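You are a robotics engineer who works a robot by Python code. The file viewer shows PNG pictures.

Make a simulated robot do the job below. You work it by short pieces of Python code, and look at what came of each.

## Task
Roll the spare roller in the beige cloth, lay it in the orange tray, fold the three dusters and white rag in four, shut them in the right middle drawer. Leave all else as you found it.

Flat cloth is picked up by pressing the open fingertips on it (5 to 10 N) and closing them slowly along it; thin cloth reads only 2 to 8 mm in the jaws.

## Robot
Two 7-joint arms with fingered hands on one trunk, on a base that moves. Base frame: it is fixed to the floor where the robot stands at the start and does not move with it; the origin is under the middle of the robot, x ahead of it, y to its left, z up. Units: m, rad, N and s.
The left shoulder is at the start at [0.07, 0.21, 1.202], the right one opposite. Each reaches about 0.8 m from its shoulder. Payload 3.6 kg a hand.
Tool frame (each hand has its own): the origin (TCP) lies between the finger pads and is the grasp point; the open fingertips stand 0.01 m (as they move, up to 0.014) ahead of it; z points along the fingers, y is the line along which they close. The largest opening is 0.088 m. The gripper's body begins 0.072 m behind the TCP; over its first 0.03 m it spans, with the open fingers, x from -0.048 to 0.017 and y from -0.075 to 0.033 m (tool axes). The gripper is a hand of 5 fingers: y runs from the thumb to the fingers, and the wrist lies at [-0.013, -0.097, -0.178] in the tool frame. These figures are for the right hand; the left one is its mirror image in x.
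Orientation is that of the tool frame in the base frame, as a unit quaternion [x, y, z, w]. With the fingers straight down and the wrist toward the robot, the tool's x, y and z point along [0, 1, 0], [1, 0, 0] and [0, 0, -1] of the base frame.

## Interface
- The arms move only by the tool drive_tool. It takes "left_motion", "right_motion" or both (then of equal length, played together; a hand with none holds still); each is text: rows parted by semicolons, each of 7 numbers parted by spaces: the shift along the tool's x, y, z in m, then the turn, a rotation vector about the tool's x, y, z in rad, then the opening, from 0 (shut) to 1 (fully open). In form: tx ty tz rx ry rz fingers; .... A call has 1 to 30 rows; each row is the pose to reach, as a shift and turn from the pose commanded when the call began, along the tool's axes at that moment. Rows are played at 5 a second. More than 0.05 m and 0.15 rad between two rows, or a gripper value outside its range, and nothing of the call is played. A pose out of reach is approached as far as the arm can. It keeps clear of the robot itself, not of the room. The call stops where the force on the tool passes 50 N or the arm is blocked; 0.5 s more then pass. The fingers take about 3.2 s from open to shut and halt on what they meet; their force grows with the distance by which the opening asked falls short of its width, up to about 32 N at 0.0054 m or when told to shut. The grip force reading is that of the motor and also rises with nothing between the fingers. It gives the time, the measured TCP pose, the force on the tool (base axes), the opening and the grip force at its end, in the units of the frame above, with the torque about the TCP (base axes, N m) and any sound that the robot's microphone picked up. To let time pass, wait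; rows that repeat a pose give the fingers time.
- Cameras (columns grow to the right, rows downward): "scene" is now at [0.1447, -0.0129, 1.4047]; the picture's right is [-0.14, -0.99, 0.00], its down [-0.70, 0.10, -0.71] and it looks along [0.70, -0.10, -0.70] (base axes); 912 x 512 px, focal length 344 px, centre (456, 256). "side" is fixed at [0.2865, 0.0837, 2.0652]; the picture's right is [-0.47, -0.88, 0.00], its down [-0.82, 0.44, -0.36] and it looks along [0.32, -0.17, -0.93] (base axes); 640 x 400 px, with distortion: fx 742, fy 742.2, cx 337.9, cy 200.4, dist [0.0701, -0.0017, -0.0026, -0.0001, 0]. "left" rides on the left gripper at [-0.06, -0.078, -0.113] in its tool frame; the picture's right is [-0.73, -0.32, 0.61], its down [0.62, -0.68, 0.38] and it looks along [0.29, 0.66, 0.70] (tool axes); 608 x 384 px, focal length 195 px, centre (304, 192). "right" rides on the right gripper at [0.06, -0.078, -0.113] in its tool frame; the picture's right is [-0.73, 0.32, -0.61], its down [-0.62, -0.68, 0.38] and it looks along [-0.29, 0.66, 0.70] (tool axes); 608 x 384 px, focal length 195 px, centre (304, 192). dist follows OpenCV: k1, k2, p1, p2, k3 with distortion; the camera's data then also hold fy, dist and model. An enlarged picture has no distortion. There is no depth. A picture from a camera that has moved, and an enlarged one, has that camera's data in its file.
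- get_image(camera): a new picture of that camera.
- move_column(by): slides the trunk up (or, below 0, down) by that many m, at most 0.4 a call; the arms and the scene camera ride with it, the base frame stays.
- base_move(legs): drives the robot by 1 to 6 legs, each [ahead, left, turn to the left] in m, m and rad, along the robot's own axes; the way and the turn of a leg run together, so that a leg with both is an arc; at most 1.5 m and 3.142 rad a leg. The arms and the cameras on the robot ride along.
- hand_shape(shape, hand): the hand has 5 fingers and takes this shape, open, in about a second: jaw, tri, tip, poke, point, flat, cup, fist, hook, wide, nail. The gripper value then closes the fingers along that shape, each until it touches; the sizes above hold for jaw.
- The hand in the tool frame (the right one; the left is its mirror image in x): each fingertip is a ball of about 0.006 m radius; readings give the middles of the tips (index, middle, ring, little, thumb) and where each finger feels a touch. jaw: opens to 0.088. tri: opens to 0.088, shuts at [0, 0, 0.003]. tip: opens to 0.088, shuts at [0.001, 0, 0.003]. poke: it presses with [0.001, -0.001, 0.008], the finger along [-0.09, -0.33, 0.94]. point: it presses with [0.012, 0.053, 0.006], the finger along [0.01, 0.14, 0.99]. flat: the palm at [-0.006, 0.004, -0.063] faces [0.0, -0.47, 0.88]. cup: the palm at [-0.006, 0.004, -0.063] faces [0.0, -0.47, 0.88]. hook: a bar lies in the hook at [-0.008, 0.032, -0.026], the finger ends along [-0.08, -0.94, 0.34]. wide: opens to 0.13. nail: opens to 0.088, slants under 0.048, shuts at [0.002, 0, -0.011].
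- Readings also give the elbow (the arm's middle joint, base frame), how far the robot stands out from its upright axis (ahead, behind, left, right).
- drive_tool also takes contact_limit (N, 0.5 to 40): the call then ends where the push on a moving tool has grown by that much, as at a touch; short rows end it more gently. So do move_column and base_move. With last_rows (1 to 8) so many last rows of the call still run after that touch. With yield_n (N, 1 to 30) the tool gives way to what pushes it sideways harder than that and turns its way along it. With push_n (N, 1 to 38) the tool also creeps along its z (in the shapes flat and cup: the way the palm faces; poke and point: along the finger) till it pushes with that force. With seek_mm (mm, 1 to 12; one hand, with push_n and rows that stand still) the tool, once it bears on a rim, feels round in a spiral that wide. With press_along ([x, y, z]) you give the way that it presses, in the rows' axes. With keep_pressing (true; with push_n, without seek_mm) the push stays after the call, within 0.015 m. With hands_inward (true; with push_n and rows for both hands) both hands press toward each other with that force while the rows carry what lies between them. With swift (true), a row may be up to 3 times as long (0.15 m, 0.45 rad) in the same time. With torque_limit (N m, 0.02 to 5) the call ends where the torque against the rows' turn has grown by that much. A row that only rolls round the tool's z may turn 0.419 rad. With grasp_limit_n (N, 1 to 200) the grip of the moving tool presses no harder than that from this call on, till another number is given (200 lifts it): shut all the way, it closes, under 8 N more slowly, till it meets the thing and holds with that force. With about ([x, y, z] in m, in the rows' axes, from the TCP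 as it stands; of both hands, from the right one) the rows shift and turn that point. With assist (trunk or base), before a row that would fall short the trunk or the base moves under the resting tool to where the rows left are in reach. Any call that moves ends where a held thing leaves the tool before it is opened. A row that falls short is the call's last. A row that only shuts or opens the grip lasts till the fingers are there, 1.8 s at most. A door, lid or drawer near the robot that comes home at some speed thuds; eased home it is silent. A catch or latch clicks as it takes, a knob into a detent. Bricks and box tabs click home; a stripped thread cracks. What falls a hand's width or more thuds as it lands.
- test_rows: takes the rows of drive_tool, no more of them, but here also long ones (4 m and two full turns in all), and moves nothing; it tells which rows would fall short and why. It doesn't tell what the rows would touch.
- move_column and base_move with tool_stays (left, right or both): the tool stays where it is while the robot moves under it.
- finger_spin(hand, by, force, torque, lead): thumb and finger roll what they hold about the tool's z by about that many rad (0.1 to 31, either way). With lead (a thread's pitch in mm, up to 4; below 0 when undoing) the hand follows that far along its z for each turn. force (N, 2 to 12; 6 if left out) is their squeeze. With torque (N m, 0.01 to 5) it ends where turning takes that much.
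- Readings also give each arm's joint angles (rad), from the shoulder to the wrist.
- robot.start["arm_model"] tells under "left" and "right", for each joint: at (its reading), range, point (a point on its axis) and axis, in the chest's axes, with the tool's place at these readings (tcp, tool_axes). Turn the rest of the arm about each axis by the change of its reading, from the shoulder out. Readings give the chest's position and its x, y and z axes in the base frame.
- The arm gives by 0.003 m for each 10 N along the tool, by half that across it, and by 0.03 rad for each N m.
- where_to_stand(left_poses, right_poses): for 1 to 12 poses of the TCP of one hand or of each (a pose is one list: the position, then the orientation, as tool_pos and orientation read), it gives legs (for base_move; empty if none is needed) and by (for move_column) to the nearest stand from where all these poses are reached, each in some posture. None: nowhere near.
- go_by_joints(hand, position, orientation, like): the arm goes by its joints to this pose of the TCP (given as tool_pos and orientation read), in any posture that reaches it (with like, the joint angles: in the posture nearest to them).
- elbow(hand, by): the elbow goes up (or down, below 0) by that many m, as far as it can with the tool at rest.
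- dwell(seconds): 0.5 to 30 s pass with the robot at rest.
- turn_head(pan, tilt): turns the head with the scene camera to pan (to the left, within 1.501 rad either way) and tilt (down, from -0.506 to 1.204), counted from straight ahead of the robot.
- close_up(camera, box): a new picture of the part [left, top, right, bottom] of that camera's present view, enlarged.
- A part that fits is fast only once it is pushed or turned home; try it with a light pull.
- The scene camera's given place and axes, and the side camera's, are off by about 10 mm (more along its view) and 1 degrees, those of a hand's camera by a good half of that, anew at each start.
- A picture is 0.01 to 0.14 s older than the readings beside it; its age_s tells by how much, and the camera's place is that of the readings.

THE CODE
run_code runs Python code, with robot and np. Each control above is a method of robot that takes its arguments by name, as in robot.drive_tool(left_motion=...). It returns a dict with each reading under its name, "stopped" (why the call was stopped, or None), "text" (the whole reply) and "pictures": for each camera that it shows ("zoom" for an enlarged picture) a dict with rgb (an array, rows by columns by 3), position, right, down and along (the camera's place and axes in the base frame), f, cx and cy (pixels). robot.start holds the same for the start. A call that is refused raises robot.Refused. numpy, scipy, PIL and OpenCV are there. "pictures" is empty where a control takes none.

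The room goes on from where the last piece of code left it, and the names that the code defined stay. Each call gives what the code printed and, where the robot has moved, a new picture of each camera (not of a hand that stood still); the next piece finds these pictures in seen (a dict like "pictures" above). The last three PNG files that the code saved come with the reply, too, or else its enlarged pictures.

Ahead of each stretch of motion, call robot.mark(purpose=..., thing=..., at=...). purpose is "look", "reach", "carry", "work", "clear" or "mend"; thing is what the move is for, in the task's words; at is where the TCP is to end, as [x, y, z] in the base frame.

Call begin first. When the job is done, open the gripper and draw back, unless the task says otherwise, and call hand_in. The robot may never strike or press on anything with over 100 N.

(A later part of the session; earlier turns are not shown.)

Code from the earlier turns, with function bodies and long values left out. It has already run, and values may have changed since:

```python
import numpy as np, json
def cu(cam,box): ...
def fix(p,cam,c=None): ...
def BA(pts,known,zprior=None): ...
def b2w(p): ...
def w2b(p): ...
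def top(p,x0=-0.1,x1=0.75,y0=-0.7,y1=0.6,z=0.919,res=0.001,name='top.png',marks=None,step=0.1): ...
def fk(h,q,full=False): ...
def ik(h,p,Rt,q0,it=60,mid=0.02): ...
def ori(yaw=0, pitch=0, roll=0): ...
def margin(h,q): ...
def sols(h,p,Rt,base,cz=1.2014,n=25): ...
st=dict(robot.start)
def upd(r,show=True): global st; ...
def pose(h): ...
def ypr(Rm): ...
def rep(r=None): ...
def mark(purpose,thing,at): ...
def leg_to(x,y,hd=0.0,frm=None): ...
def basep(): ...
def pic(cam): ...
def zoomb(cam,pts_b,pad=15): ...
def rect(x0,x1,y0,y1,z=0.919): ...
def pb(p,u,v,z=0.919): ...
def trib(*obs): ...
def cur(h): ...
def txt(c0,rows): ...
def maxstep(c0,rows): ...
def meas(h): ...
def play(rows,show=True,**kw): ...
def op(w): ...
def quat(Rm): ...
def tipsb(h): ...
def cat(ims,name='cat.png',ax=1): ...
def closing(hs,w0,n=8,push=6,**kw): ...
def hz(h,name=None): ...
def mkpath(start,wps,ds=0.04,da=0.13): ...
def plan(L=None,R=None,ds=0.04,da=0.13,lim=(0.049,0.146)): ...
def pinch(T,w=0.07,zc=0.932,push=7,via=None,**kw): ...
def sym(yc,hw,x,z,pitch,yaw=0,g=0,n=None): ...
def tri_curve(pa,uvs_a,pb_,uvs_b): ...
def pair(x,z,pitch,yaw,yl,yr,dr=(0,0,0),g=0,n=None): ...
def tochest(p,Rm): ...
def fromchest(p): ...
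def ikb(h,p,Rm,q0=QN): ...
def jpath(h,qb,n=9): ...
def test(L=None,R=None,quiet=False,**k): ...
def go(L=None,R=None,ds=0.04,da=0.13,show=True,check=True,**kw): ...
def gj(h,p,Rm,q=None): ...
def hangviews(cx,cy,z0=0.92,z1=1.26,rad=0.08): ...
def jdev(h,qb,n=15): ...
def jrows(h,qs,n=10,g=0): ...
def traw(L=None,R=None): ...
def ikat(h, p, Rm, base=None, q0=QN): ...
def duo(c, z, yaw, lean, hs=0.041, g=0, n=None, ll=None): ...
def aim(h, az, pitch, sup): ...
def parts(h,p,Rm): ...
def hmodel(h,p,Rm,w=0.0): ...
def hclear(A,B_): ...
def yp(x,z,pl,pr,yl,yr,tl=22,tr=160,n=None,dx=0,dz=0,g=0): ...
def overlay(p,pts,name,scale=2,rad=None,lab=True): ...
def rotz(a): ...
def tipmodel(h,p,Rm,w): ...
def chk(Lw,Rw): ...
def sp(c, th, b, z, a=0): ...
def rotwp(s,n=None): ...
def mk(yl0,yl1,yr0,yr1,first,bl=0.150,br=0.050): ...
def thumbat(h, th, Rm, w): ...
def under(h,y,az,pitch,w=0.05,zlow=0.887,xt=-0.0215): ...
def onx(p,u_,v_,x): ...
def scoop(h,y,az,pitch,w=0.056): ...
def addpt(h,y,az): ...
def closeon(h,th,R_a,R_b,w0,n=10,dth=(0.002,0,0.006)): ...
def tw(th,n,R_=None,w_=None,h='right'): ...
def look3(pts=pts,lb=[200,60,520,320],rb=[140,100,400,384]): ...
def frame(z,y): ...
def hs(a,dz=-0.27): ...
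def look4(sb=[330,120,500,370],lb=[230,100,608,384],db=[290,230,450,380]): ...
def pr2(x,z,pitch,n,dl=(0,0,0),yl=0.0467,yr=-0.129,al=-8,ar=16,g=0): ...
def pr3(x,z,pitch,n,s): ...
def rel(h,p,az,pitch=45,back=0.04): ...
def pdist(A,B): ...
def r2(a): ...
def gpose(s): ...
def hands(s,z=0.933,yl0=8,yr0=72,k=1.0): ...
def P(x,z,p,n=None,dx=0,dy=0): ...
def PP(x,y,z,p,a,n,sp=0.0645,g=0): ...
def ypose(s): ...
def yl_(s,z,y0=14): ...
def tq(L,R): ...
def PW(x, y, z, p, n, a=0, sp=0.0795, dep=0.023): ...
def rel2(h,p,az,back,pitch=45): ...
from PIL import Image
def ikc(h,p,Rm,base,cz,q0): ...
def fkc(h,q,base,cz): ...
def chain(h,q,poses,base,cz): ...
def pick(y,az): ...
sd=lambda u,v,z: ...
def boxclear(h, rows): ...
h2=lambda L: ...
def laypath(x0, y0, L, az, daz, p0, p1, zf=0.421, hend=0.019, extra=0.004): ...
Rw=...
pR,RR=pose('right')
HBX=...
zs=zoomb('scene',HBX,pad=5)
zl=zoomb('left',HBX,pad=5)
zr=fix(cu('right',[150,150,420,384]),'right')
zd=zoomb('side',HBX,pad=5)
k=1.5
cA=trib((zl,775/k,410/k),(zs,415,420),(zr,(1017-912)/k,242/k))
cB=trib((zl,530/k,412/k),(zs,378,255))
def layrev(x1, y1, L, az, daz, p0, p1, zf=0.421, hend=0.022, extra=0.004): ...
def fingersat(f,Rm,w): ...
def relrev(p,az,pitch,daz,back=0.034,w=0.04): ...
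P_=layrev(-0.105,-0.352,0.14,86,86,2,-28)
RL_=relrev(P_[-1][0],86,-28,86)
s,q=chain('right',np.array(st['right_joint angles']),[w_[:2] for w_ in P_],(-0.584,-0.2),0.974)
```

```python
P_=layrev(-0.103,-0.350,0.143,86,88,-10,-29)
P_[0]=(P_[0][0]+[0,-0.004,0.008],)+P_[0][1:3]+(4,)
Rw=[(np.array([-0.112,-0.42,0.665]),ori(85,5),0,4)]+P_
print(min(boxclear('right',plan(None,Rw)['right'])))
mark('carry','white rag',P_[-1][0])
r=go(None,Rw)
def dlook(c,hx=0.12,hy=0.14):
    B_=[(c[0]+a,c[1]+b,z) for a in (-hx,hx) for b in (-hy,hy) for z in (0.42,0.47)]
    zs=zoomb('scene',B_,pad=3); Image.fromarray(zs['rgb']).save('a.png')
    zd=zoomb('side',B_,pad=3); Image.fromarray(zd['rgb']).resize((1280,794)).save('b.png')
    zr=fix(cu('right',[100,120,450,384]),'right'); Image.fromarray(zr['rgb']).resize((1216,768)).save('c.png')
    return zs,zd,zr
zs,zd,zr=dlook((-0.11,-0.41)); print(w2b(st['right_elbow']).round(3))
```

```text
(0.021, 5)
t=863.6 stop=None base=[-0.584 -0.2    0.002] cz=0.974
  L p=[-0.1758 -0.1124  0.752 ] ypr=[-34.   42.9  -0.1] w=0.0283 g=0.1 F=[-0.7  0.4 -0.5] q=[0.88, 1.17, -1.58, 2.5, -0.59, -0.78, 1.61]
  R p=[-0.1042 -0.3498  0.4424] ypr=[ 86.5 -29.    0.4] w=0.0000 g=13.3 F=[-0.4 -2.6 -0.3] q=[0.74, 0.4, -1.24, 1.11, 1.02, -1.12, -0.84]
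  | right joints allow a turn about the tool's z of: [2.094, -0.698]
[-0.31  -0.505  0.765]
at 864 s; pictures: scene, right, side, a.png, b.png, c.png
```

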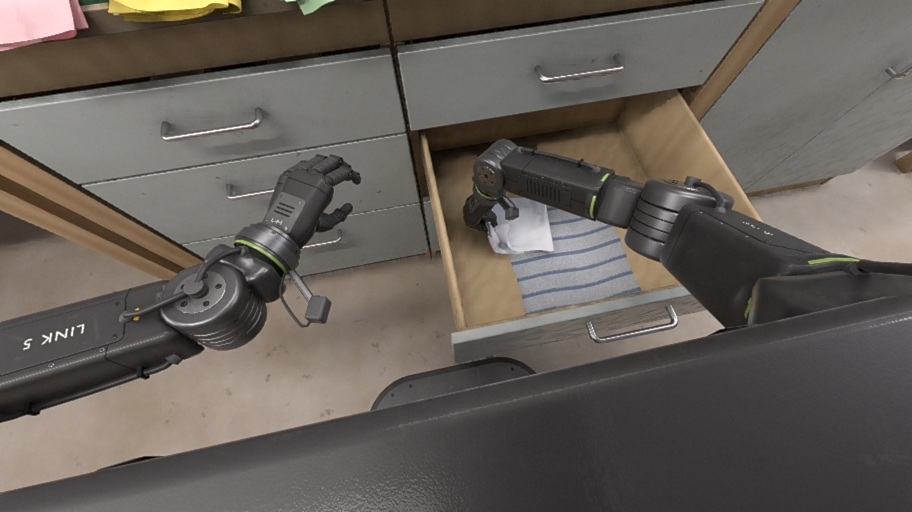

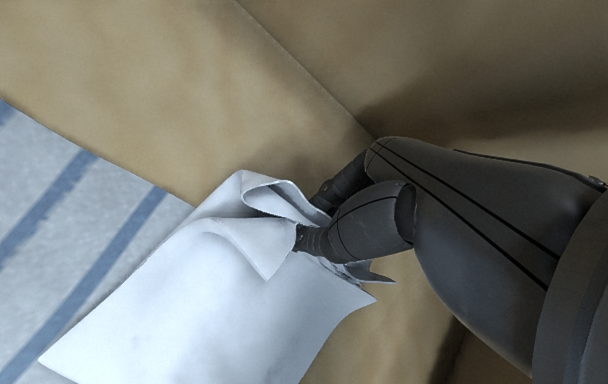

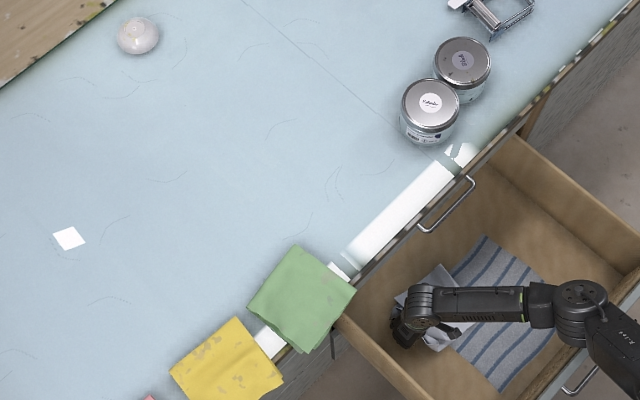

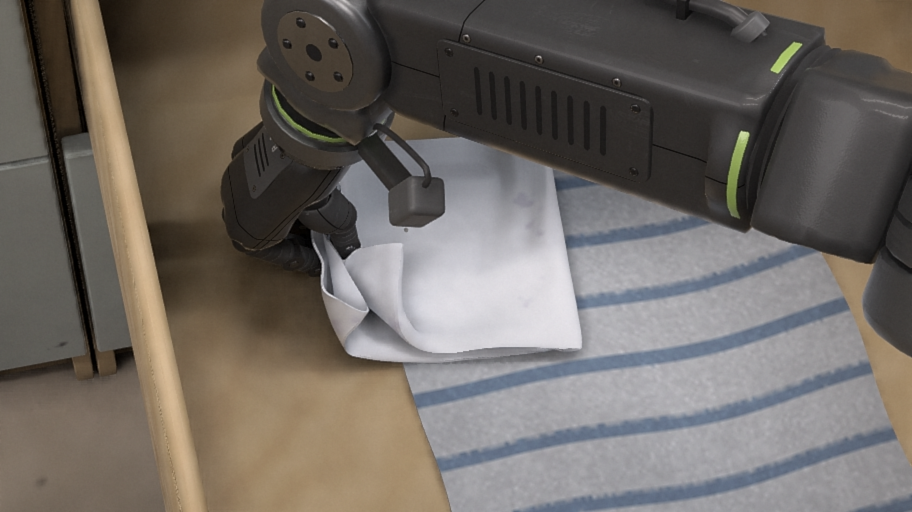

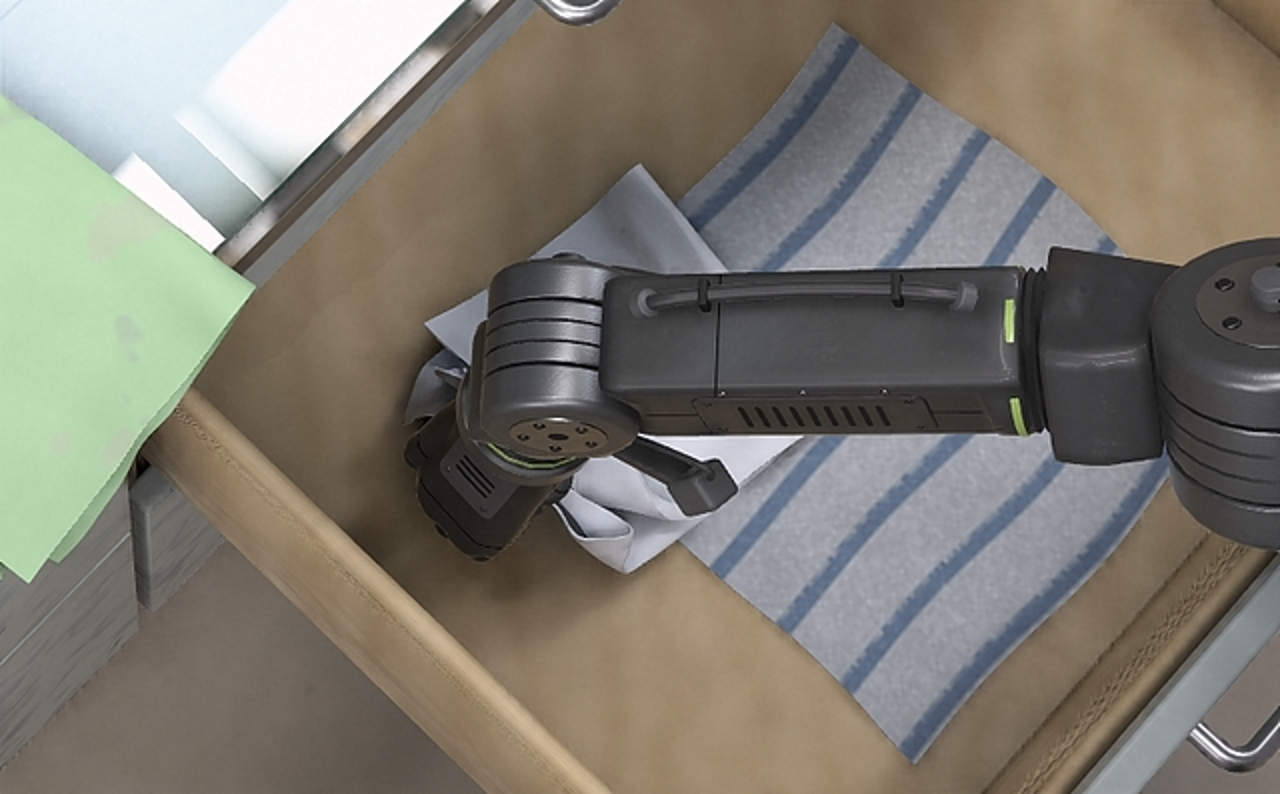

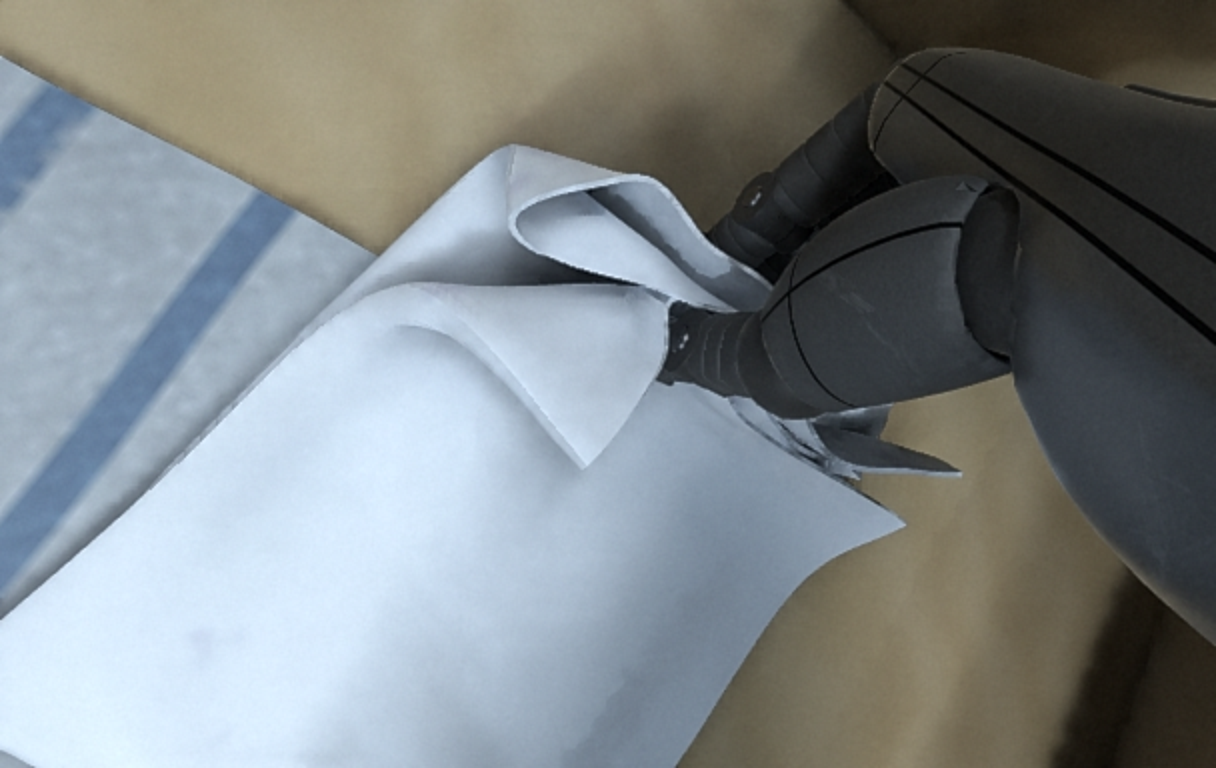

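```python
pR,RR=pose('right')
RL_=relrev(pR,86,-29,88,back=0.036,w=0.04)
Rw=RL_+[(np.array([-0.105,-0.325,0.58]),ori(78,-18),op(0.046),3)]
print(boxclear('right',plan(None,Rw)['right']))
mark('clear','white rag',Rw[-1][0])
r=go(None,Rw)
zs,zd,zr=dlook((-0.11,-0.41))
```

```text
[(0.042, 2), (0.043, 2), (0.045, 2), (0.045, 2), (0.04, 2), (0.029, 2), (0.022, 2), (0.021, 2), (0.02, 2), (0.022, 2), (0.021, 2), (0.021, 2)]
t=866.4 stop=None base=[-0.584 -0.2    0.002] cz=0.975
  L p=[-0.1759 -0.1126  0.7519] ypr=[-34.   42.9  -0.1] w=0.0283 g=0.1 F=[-0.7  0.1 -1. ] q=[0.87, 1.17, -1.58, 2.5, -0.6, -0.78, 1.62]
  R p=[-0.1056 -0.3247  0.5804] ypr=[ 78.1 -18.    0. ] w=0.0448 g=0.1 F=[-0.4 -2.  -0.8] q=[0.86, 0.63, -1.18, 1.6, 1.18, -1.23, -0.52]
  | right joints allow a turn about the tool's z of: [1.047, -1.222]
at 866 s; pictures: scene, right, side, a.png, b.png, c.png
```

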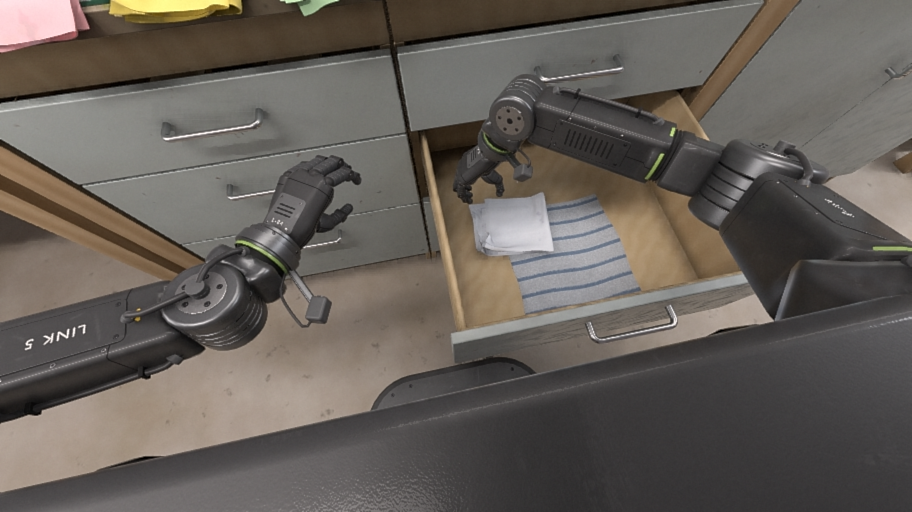

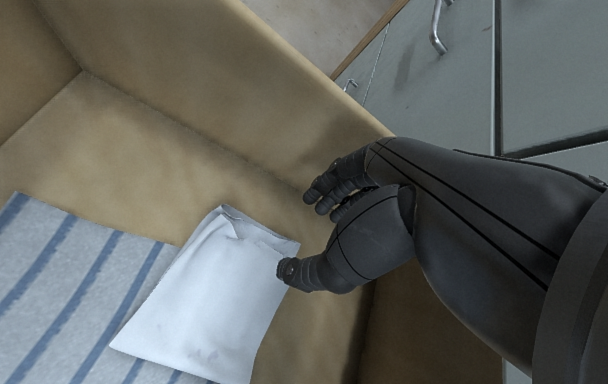

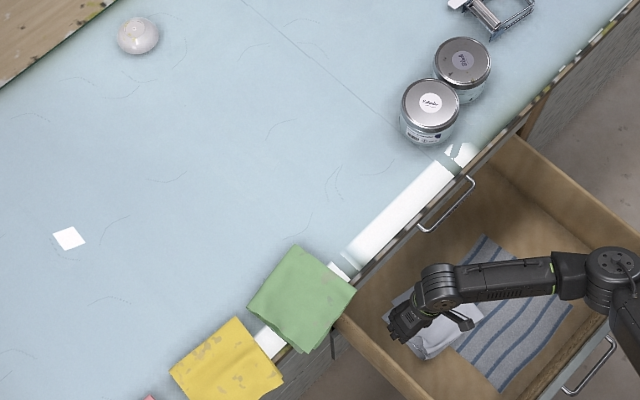

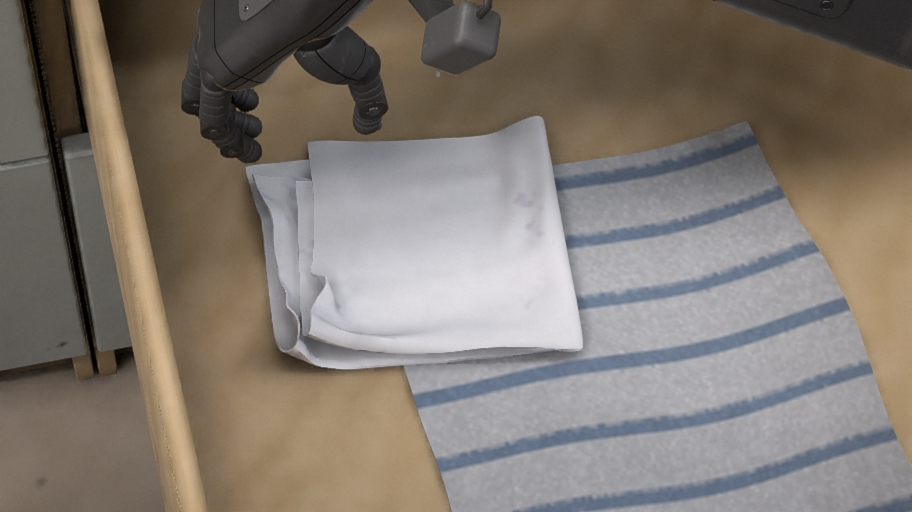

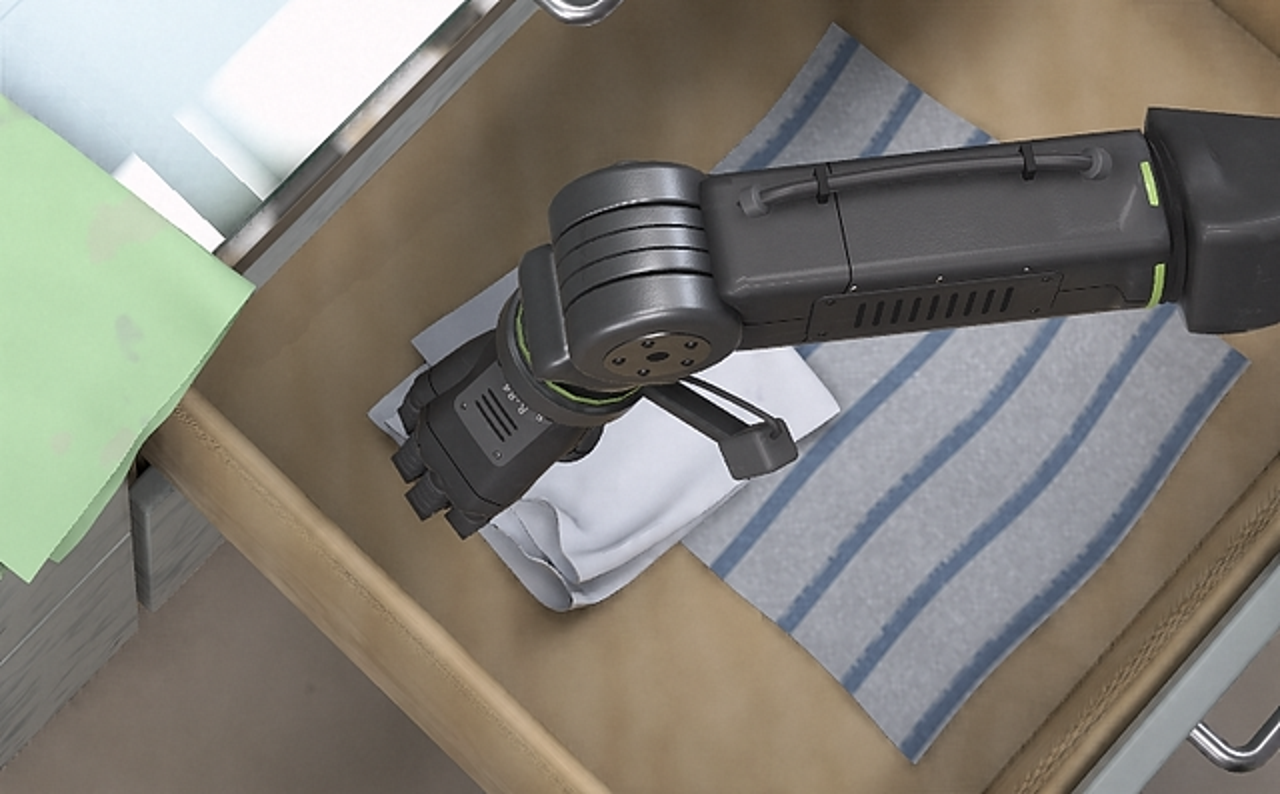

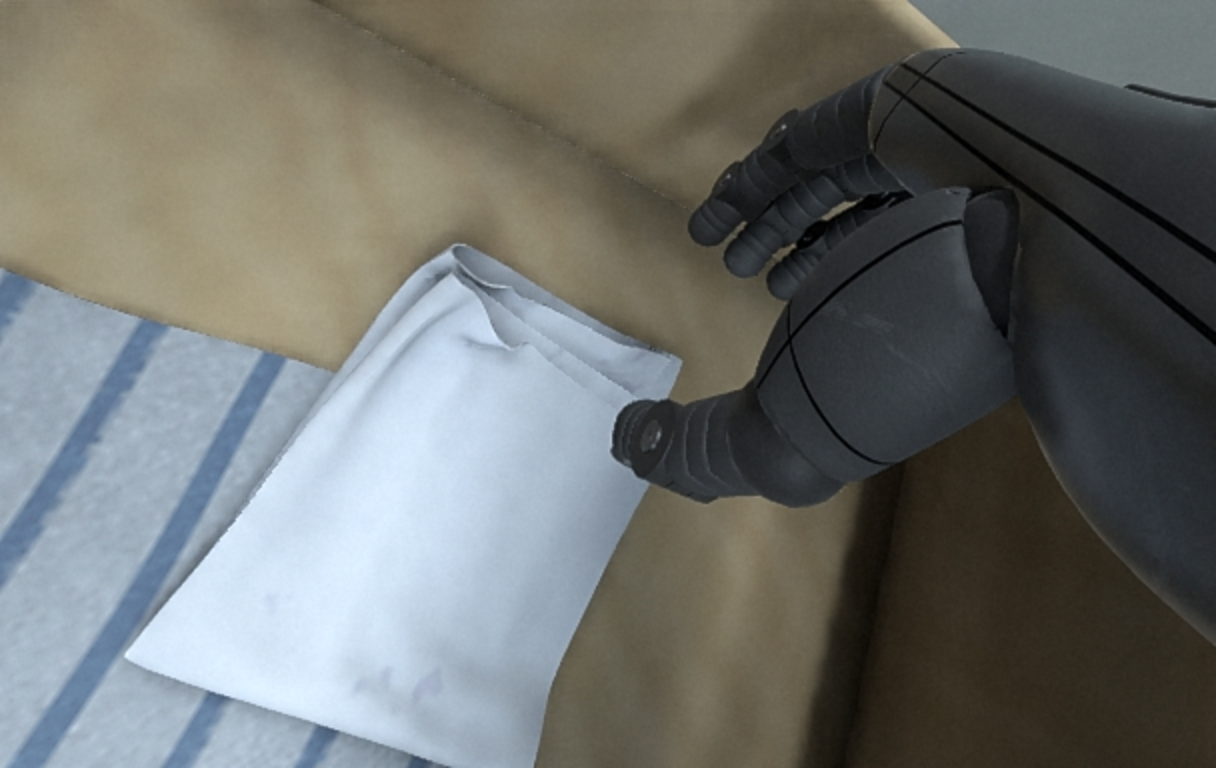

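```python
z1=zoomb('scene',[(-0.02,-0.30,0.42),(-0.02,-0.37,0.42),(-0.2,-0.30,0.42),(-0.2,-0.37,0.42)],pad=2); Image.fromarray(z1['rgb']).resize((1368,768)).save('a.png')
for nm,uv,z in [('top',(308,142),0.428),('2nd',(296,181),0.426),('bottom',(247,167),0.423),('crease far',(541,117),0.43),('crease near',(582,349),0.432),('c1 top',(311,333),0.435),('c1 bot',(283,352),0.425)]:
    print(nm,pb(zs,*uv,z).round(3),pb(zs,*uv,z+0.01).round(3))
print('crease near',trib((zs,582,349),(zr,125/2,657/2)),'bottom corner',trib((zs,247,167),(zr,683/2,360/2)),'c1',trib((zs,311,333),(zr,453/2,273/2)),'pucker',trib((zs,328,283),(zr,497/2,343/2)))
```

```text
top [-0.016 -0.359  0.428] [-0.023 -0.357  0.438]
2nd [-0.041 -0.346  0.426] [-0.047 -0.344  0.436]
bottom [-0.023 -0.319  0.423] [-0.029 -0.318  0.433]
crease far [-0.029 -0.503  0.43 ] [-0.035 -0.499  0.44 ]
crease near [-0.185 -0.478  0.432] [-0.189 -0.474  0.442]
c1 top [-0.146 -0.329  0.435] [-0.15  -0.327  0.445]
c1 bot [-0.15  -0.312  0.425] [-0.154 -0.311  0.435]
crease near (array([-0.1855, -0.4764,  0.4317]), [0.0012, 0.0012]) bottom corner (array([-0.0278, -0.3179,  0.4308]), [0.0002, 0.0002]) c1 (array([-0.1517, -0.3252,  0.4505]), [0.0013, 0.0013]) pucker (array([-0.1221, -0.3435,  0.4468]), [0.0002, 0.0002])
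at 866 s; pictures: a.png
```

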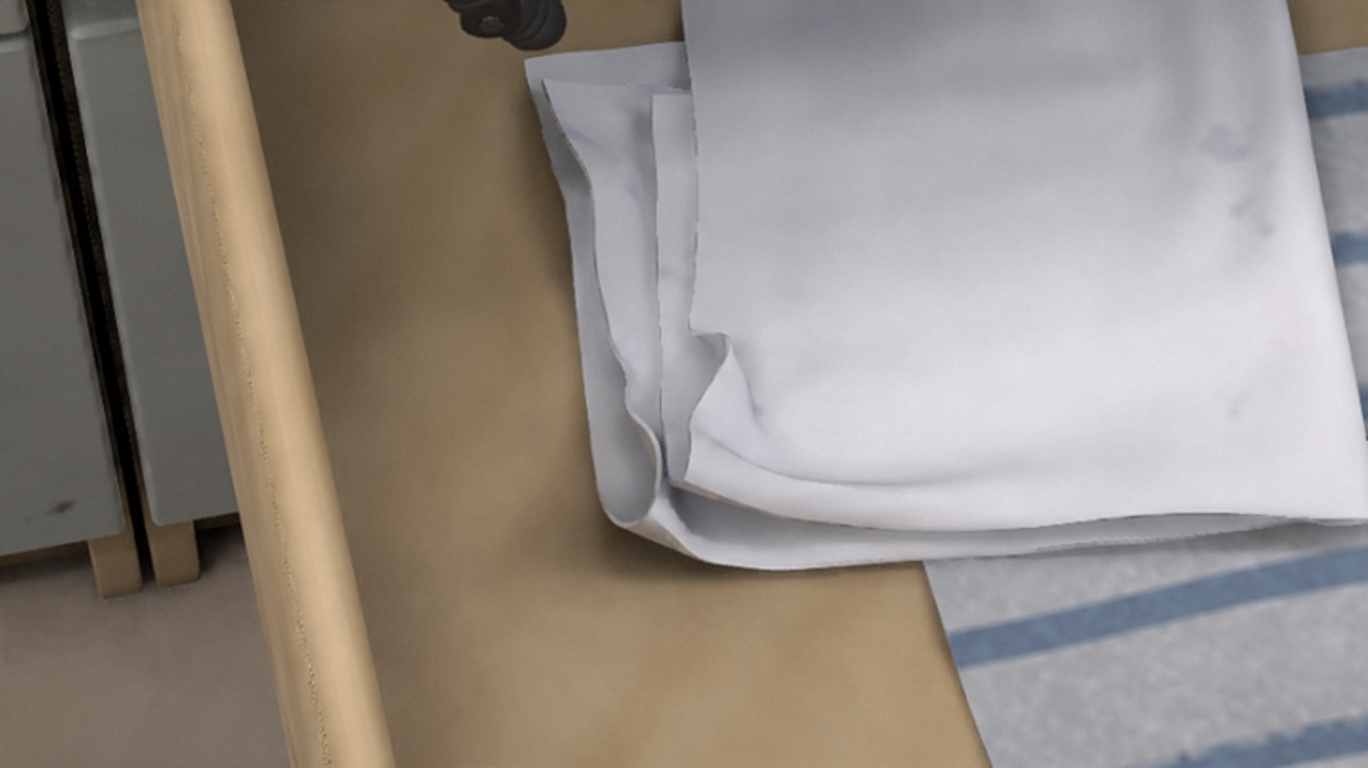

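```python
mark('look','green duster',pose('right')[0])
upd(robot.turn_head(pan=-0.05,tilt=0.93),False)
GB=[(-0.045,-0.08,0.89),(-0.045,-0.24,0.89),(0.02,-0.08,0.94),(0.02,-0.24,0.94)]
zs=zoomb('scene',GB,pad=3); Image.fromarray(zs['rgb']).resize((1368,768)).save('a.png')
zl=zoomb('left',GB,pad=3); Image.fromarray(zl['rgb']).resize((1216,768)).save('b.png')
```

```text
at 868 s; pictures: scene, side, a.png, b.png
```

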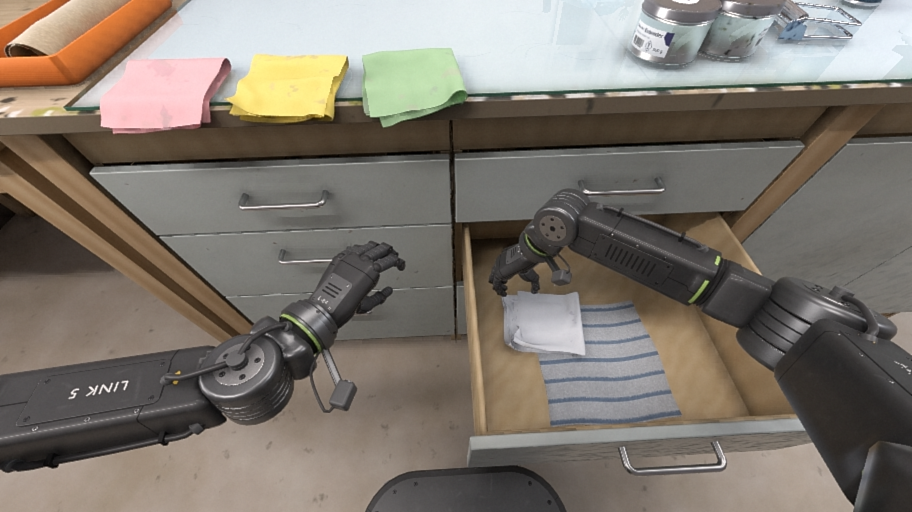

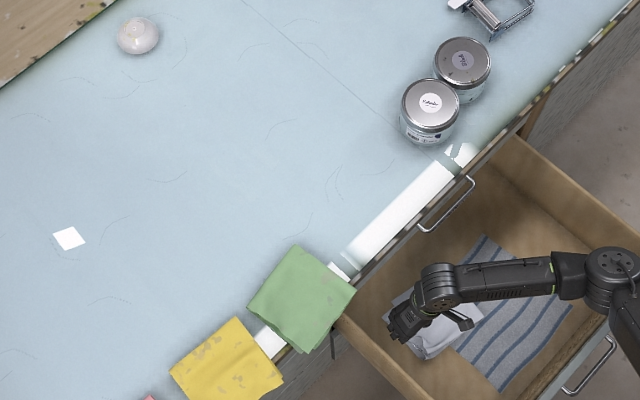

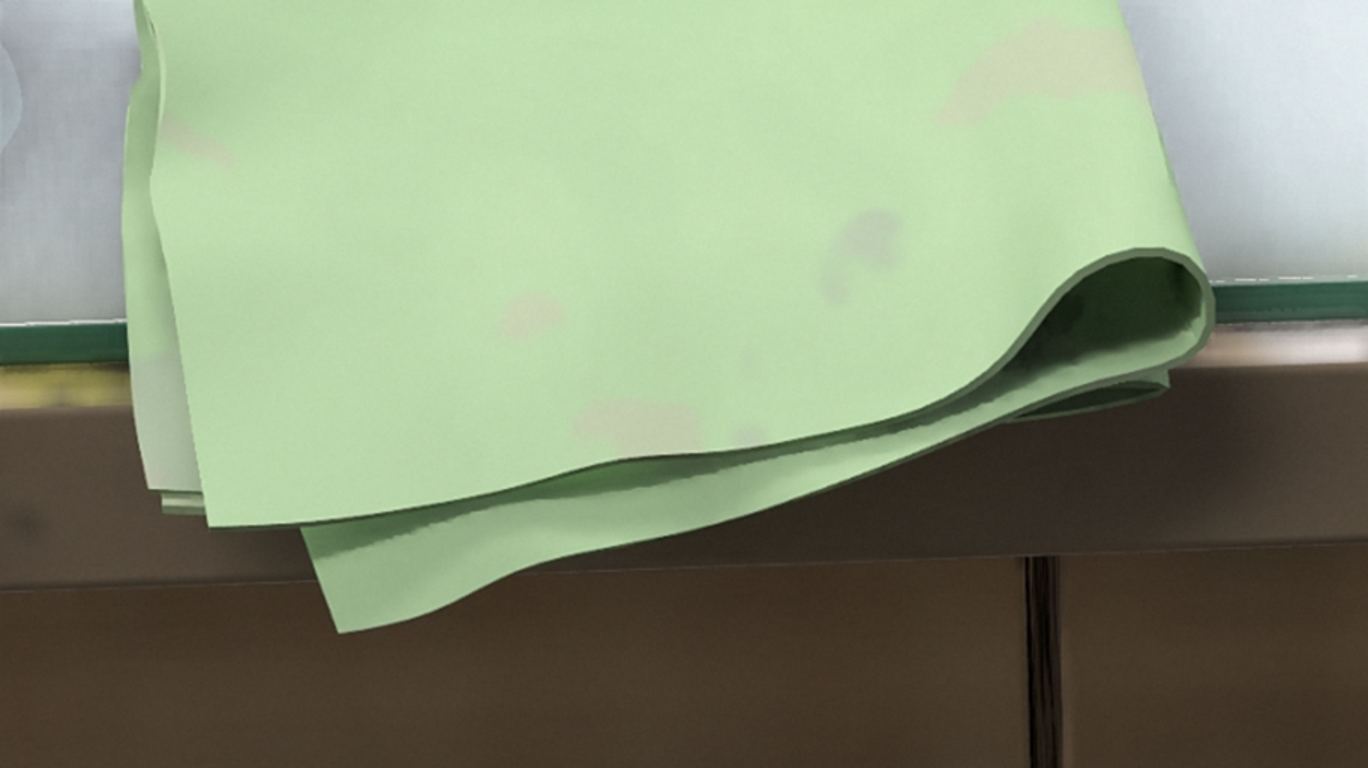

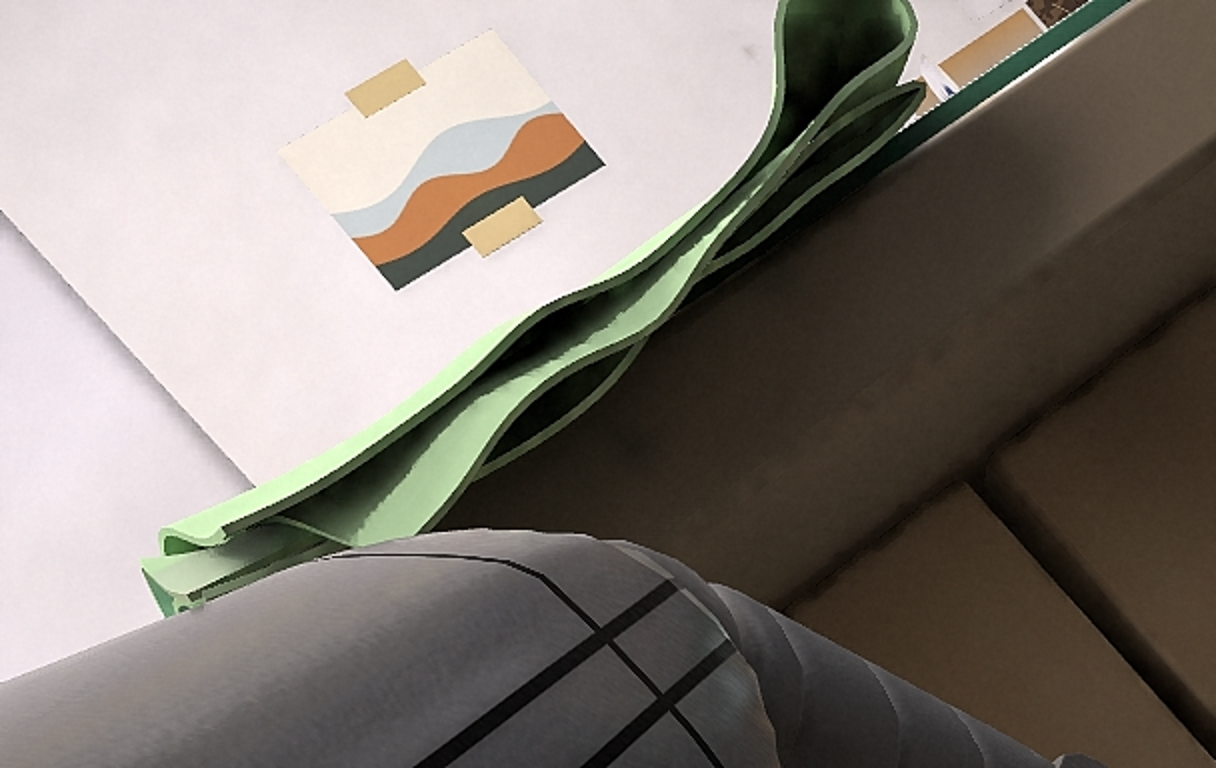

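```python
s15=lambda L:[(u/1.5,v/1.5) for u,v in L]
print('layer2',tri_curve(zs,s15([(440,606),(520,570),(600,548),(700,528),(800,497),(900,462)]),zl,h2([(425,530),(480,460),(520,405),(580,362),(645,330),(700,265),(760,200),(815,135)])).round(4))
print('layer1',tri_curve(zs,s15([(300,524),(450,500),(600,463),(750,448),(900,415)]),zl,h2([(225,528),(340,475),(450,395),(545,312),(630,272),(715,200),(770,130)])).round(4))
print('low loop',trib((zs,1167/1.5,386/1.5),(zl,924/2,85/2)))
print('low right',tri_curve(zs,s15([(1030,418),(1100,408)]),zl,h2([(710,272),(780,222),(850,168),(910,115)])).round(4))
print('low left corners',trib((zs,148/1.5,490/1.5),(zl,175/2,597/2)),trib((zs,163/1.5,513/1.5),(zl,190/2,608/2)))
for u,v in [(480,472),(540,440),(590,402),(625,365)]: print('low mid',[onx(zl,u/2,v/2,x).round(4) for x in (-0.015,-0.02,-0.025)])
print('glass edge',onx(zs,60/1.5,323/1.5,0).round(4),'wood edge',onx(zs,60/1.5,407/1.5,-0.009).round(4),onx(zl,1000/2,120/2,-0.009).round(4))
```

```text
layer2 [[-0.0333 -0.1275  0.8985  0.    ]
 [-0.0324 -0.1381  0.9025  0.    ]
 [-0.0309 -0.1481  0.9042  0.0001]
 [-0.0272 -0.1605  0.9042  0.0001]
 [-0.0266 -0.1734  0.9076  0.0001]
 [-0.0251 -0.1861  0.9109  0.0001]]
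layer1 [[-0.0318 -0.112   0.9094  0.    ]
 [-0.0291 -0.1303  0.9102  0.    ]
 [-0.0274 -0.1491  0.9135  0.0001]
 [-0.0244 -0.1676  0.913   0.    ]
 [-0.0236 -0.1864  0.9162  0.0001]]
low loop (array([-0.017 , -0.22  ,  0.9151]), [0.0, 0.0])
low right [[-0.0168 -0.2027  0.9113  0.    ]
 [-0.0167 -0.2116  0.9122  0.    ]]
low left corners (array([-0.0251, -0.0926,  0.9106]), [0.0002, 0.0002]) (array([-0.0259, -0.0935,  0.908 ]), [0.0007, 0.0007])
low mid [array([-0.015 , -0.1332,  0.9061]), array([-0.02  , -0.1325,  0.9041]), array([-0.025 , -0.1318,  0.902 ])]
low mid [array([-0.015 , -0.1423,  0.9051]), array([-0.02  , -0.1414,  0.903 ]), array([-0.025 , -0.1406,  0.901 ])]
low mid [array([-0.015 , -0.1511,  0.9055]), array([-0.02  , -0.1501,  0.9034]), array([-0.025 , -0.1491,  0.9014])]
low mid [array([-0.015 , -0.1584,  0.907 ]), array([-0.02  , -0.1573,  0.9049]), array([-0.025 , -0.1561,  0.9028])]
glass edge [ 0.     -0.0809  0.9187] wood edge [-0.009  -0.0806  0.9126] [-0.009  -0.229   0.9079]
at 868 s; pictures: none, as the robot has not moved
```

```python
def lclear(Rw):
    pL,RL=pose('left'); return min(round(float(hclear(hmodel('right',a[0],a[1],a[2]*0.088),hmodel('left',pL,RL,0.028))),3) for a in plan(None,Rw)['right'])
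def scoopw(yt,RS,ztop=0.922):
    TR=[(-0.024,yt-0.002,0.884,3),(-0.0176,yt,0.888,1),(-0.0178,yt,0.903,2),(-0.0178,yt,ztop,3)]
    return [(thumbat('right',t[:3],RS,0.055),RS,op(0.056),t[3]) for t in TR]
yt=-0.146; RS=ori(14,58); w=0.056
Rp=thumbat('right',(-0.055,yt-0.009,0.886),RS,w)
Rw=[(np.array([-0.11,-0.32,0.70]),ori(62,5),op(0.05),3),(np.array([-0.115,-0.29,0.83]),ori(38,32),op(w),4),(np.array([-0.095,-0.205,0.908]),ori(20,53),op(w),4),(Rp,RS,op(w),3)]
S_=scoopw(yt,RS)
th=np.array([0.0,yt,0.931])
C_=[(thumbat('right',th,RS,0.055),RS,op(w),3)]+[w_+(1,) for w_ in closeon('right',th,RS,ori(12,43),0.055,n=10,dth=(0.002,0,0.005))]
print(test(None,Rw+S_),lclear(Rw+S_),min(boxclear('right',plan(None,Rw)['right'])))
print(test(None,Rw+S_+C_+[(np.array([0.003,yt,1.01]),ori(18,45),0,3),(np.array([-0.05,yt-0.02,1.03]),ori(30,44),0,3)]))
```

```text
25 rows: every row is in reach
True 0.059 (0.024, 6)
44 rows: every row is in reach
True
at 868 s; pictures: scene, side
```

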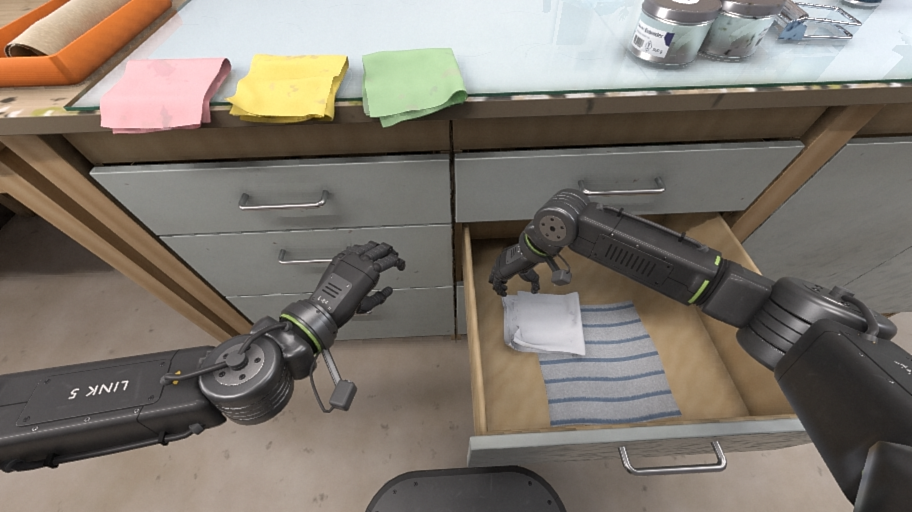

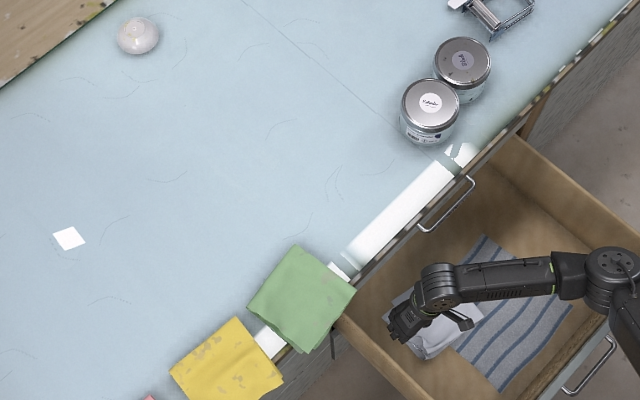

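```python
mark('reach','green duster',S_[-1][0])
r=go(None,Rw+S_); print(w2b(st['right_elbow']).round(3),tipsb('right')[4].round(4))
def griplook():
    p=pose('right')[0]; B_=[p+d for d in ([-0.04,-0.07,-0.05],[-0.04,0.07,-0.05],[0.0,-0.07,0.02],[0.0,0.07,0.02])]
    zr=fix(cu('right',[205,160,375,310]),'right'); Image.fromarray(zr['rgb']).resize((1216,768)).save('a.png')
    zl=zoomb('left',B_,pad=2); Image.fromarray(zl['rgb']).resize((1216,768)).save('b.png')
    zs=zoomb('scene',B_,pad=2); Image.fromarray(zs['rgb']).save('c.png'); return zr,zl,zs
zr,zl,zs=griplook()
```

```text
t=873.4 stop=None base=[-0.584 -0.2    0.002] cz=0.973
  L p=[-0.1759 -0.1121  0.752 ] ypr=[-33.9  43.   -0.3] w=0.0283 g=0.1 F=[-0.8  0.6 -0.7] q=[0.88, 1.17, -1.58, 2.5, -0.59, -0.78, 1.61]
  R p=[-0.0024 -0.1414  0.9516] ypr=[14.5 58.1 -0.4] w=0.0552 g=0.1 F=[-0.4  0.3  2.5] q=[0.83, 0.1, -0.83, 1.97, -0.37, -1.15, 0.79]
  | right joints allow a turn about the tool's z of: [0.698, -4.887]
[-0.275 -0.419  0.781] [-0.017  -0.1455  0.9208]
at 873 s; pictures: scene, right, side, a.png, b.png, c.png
```

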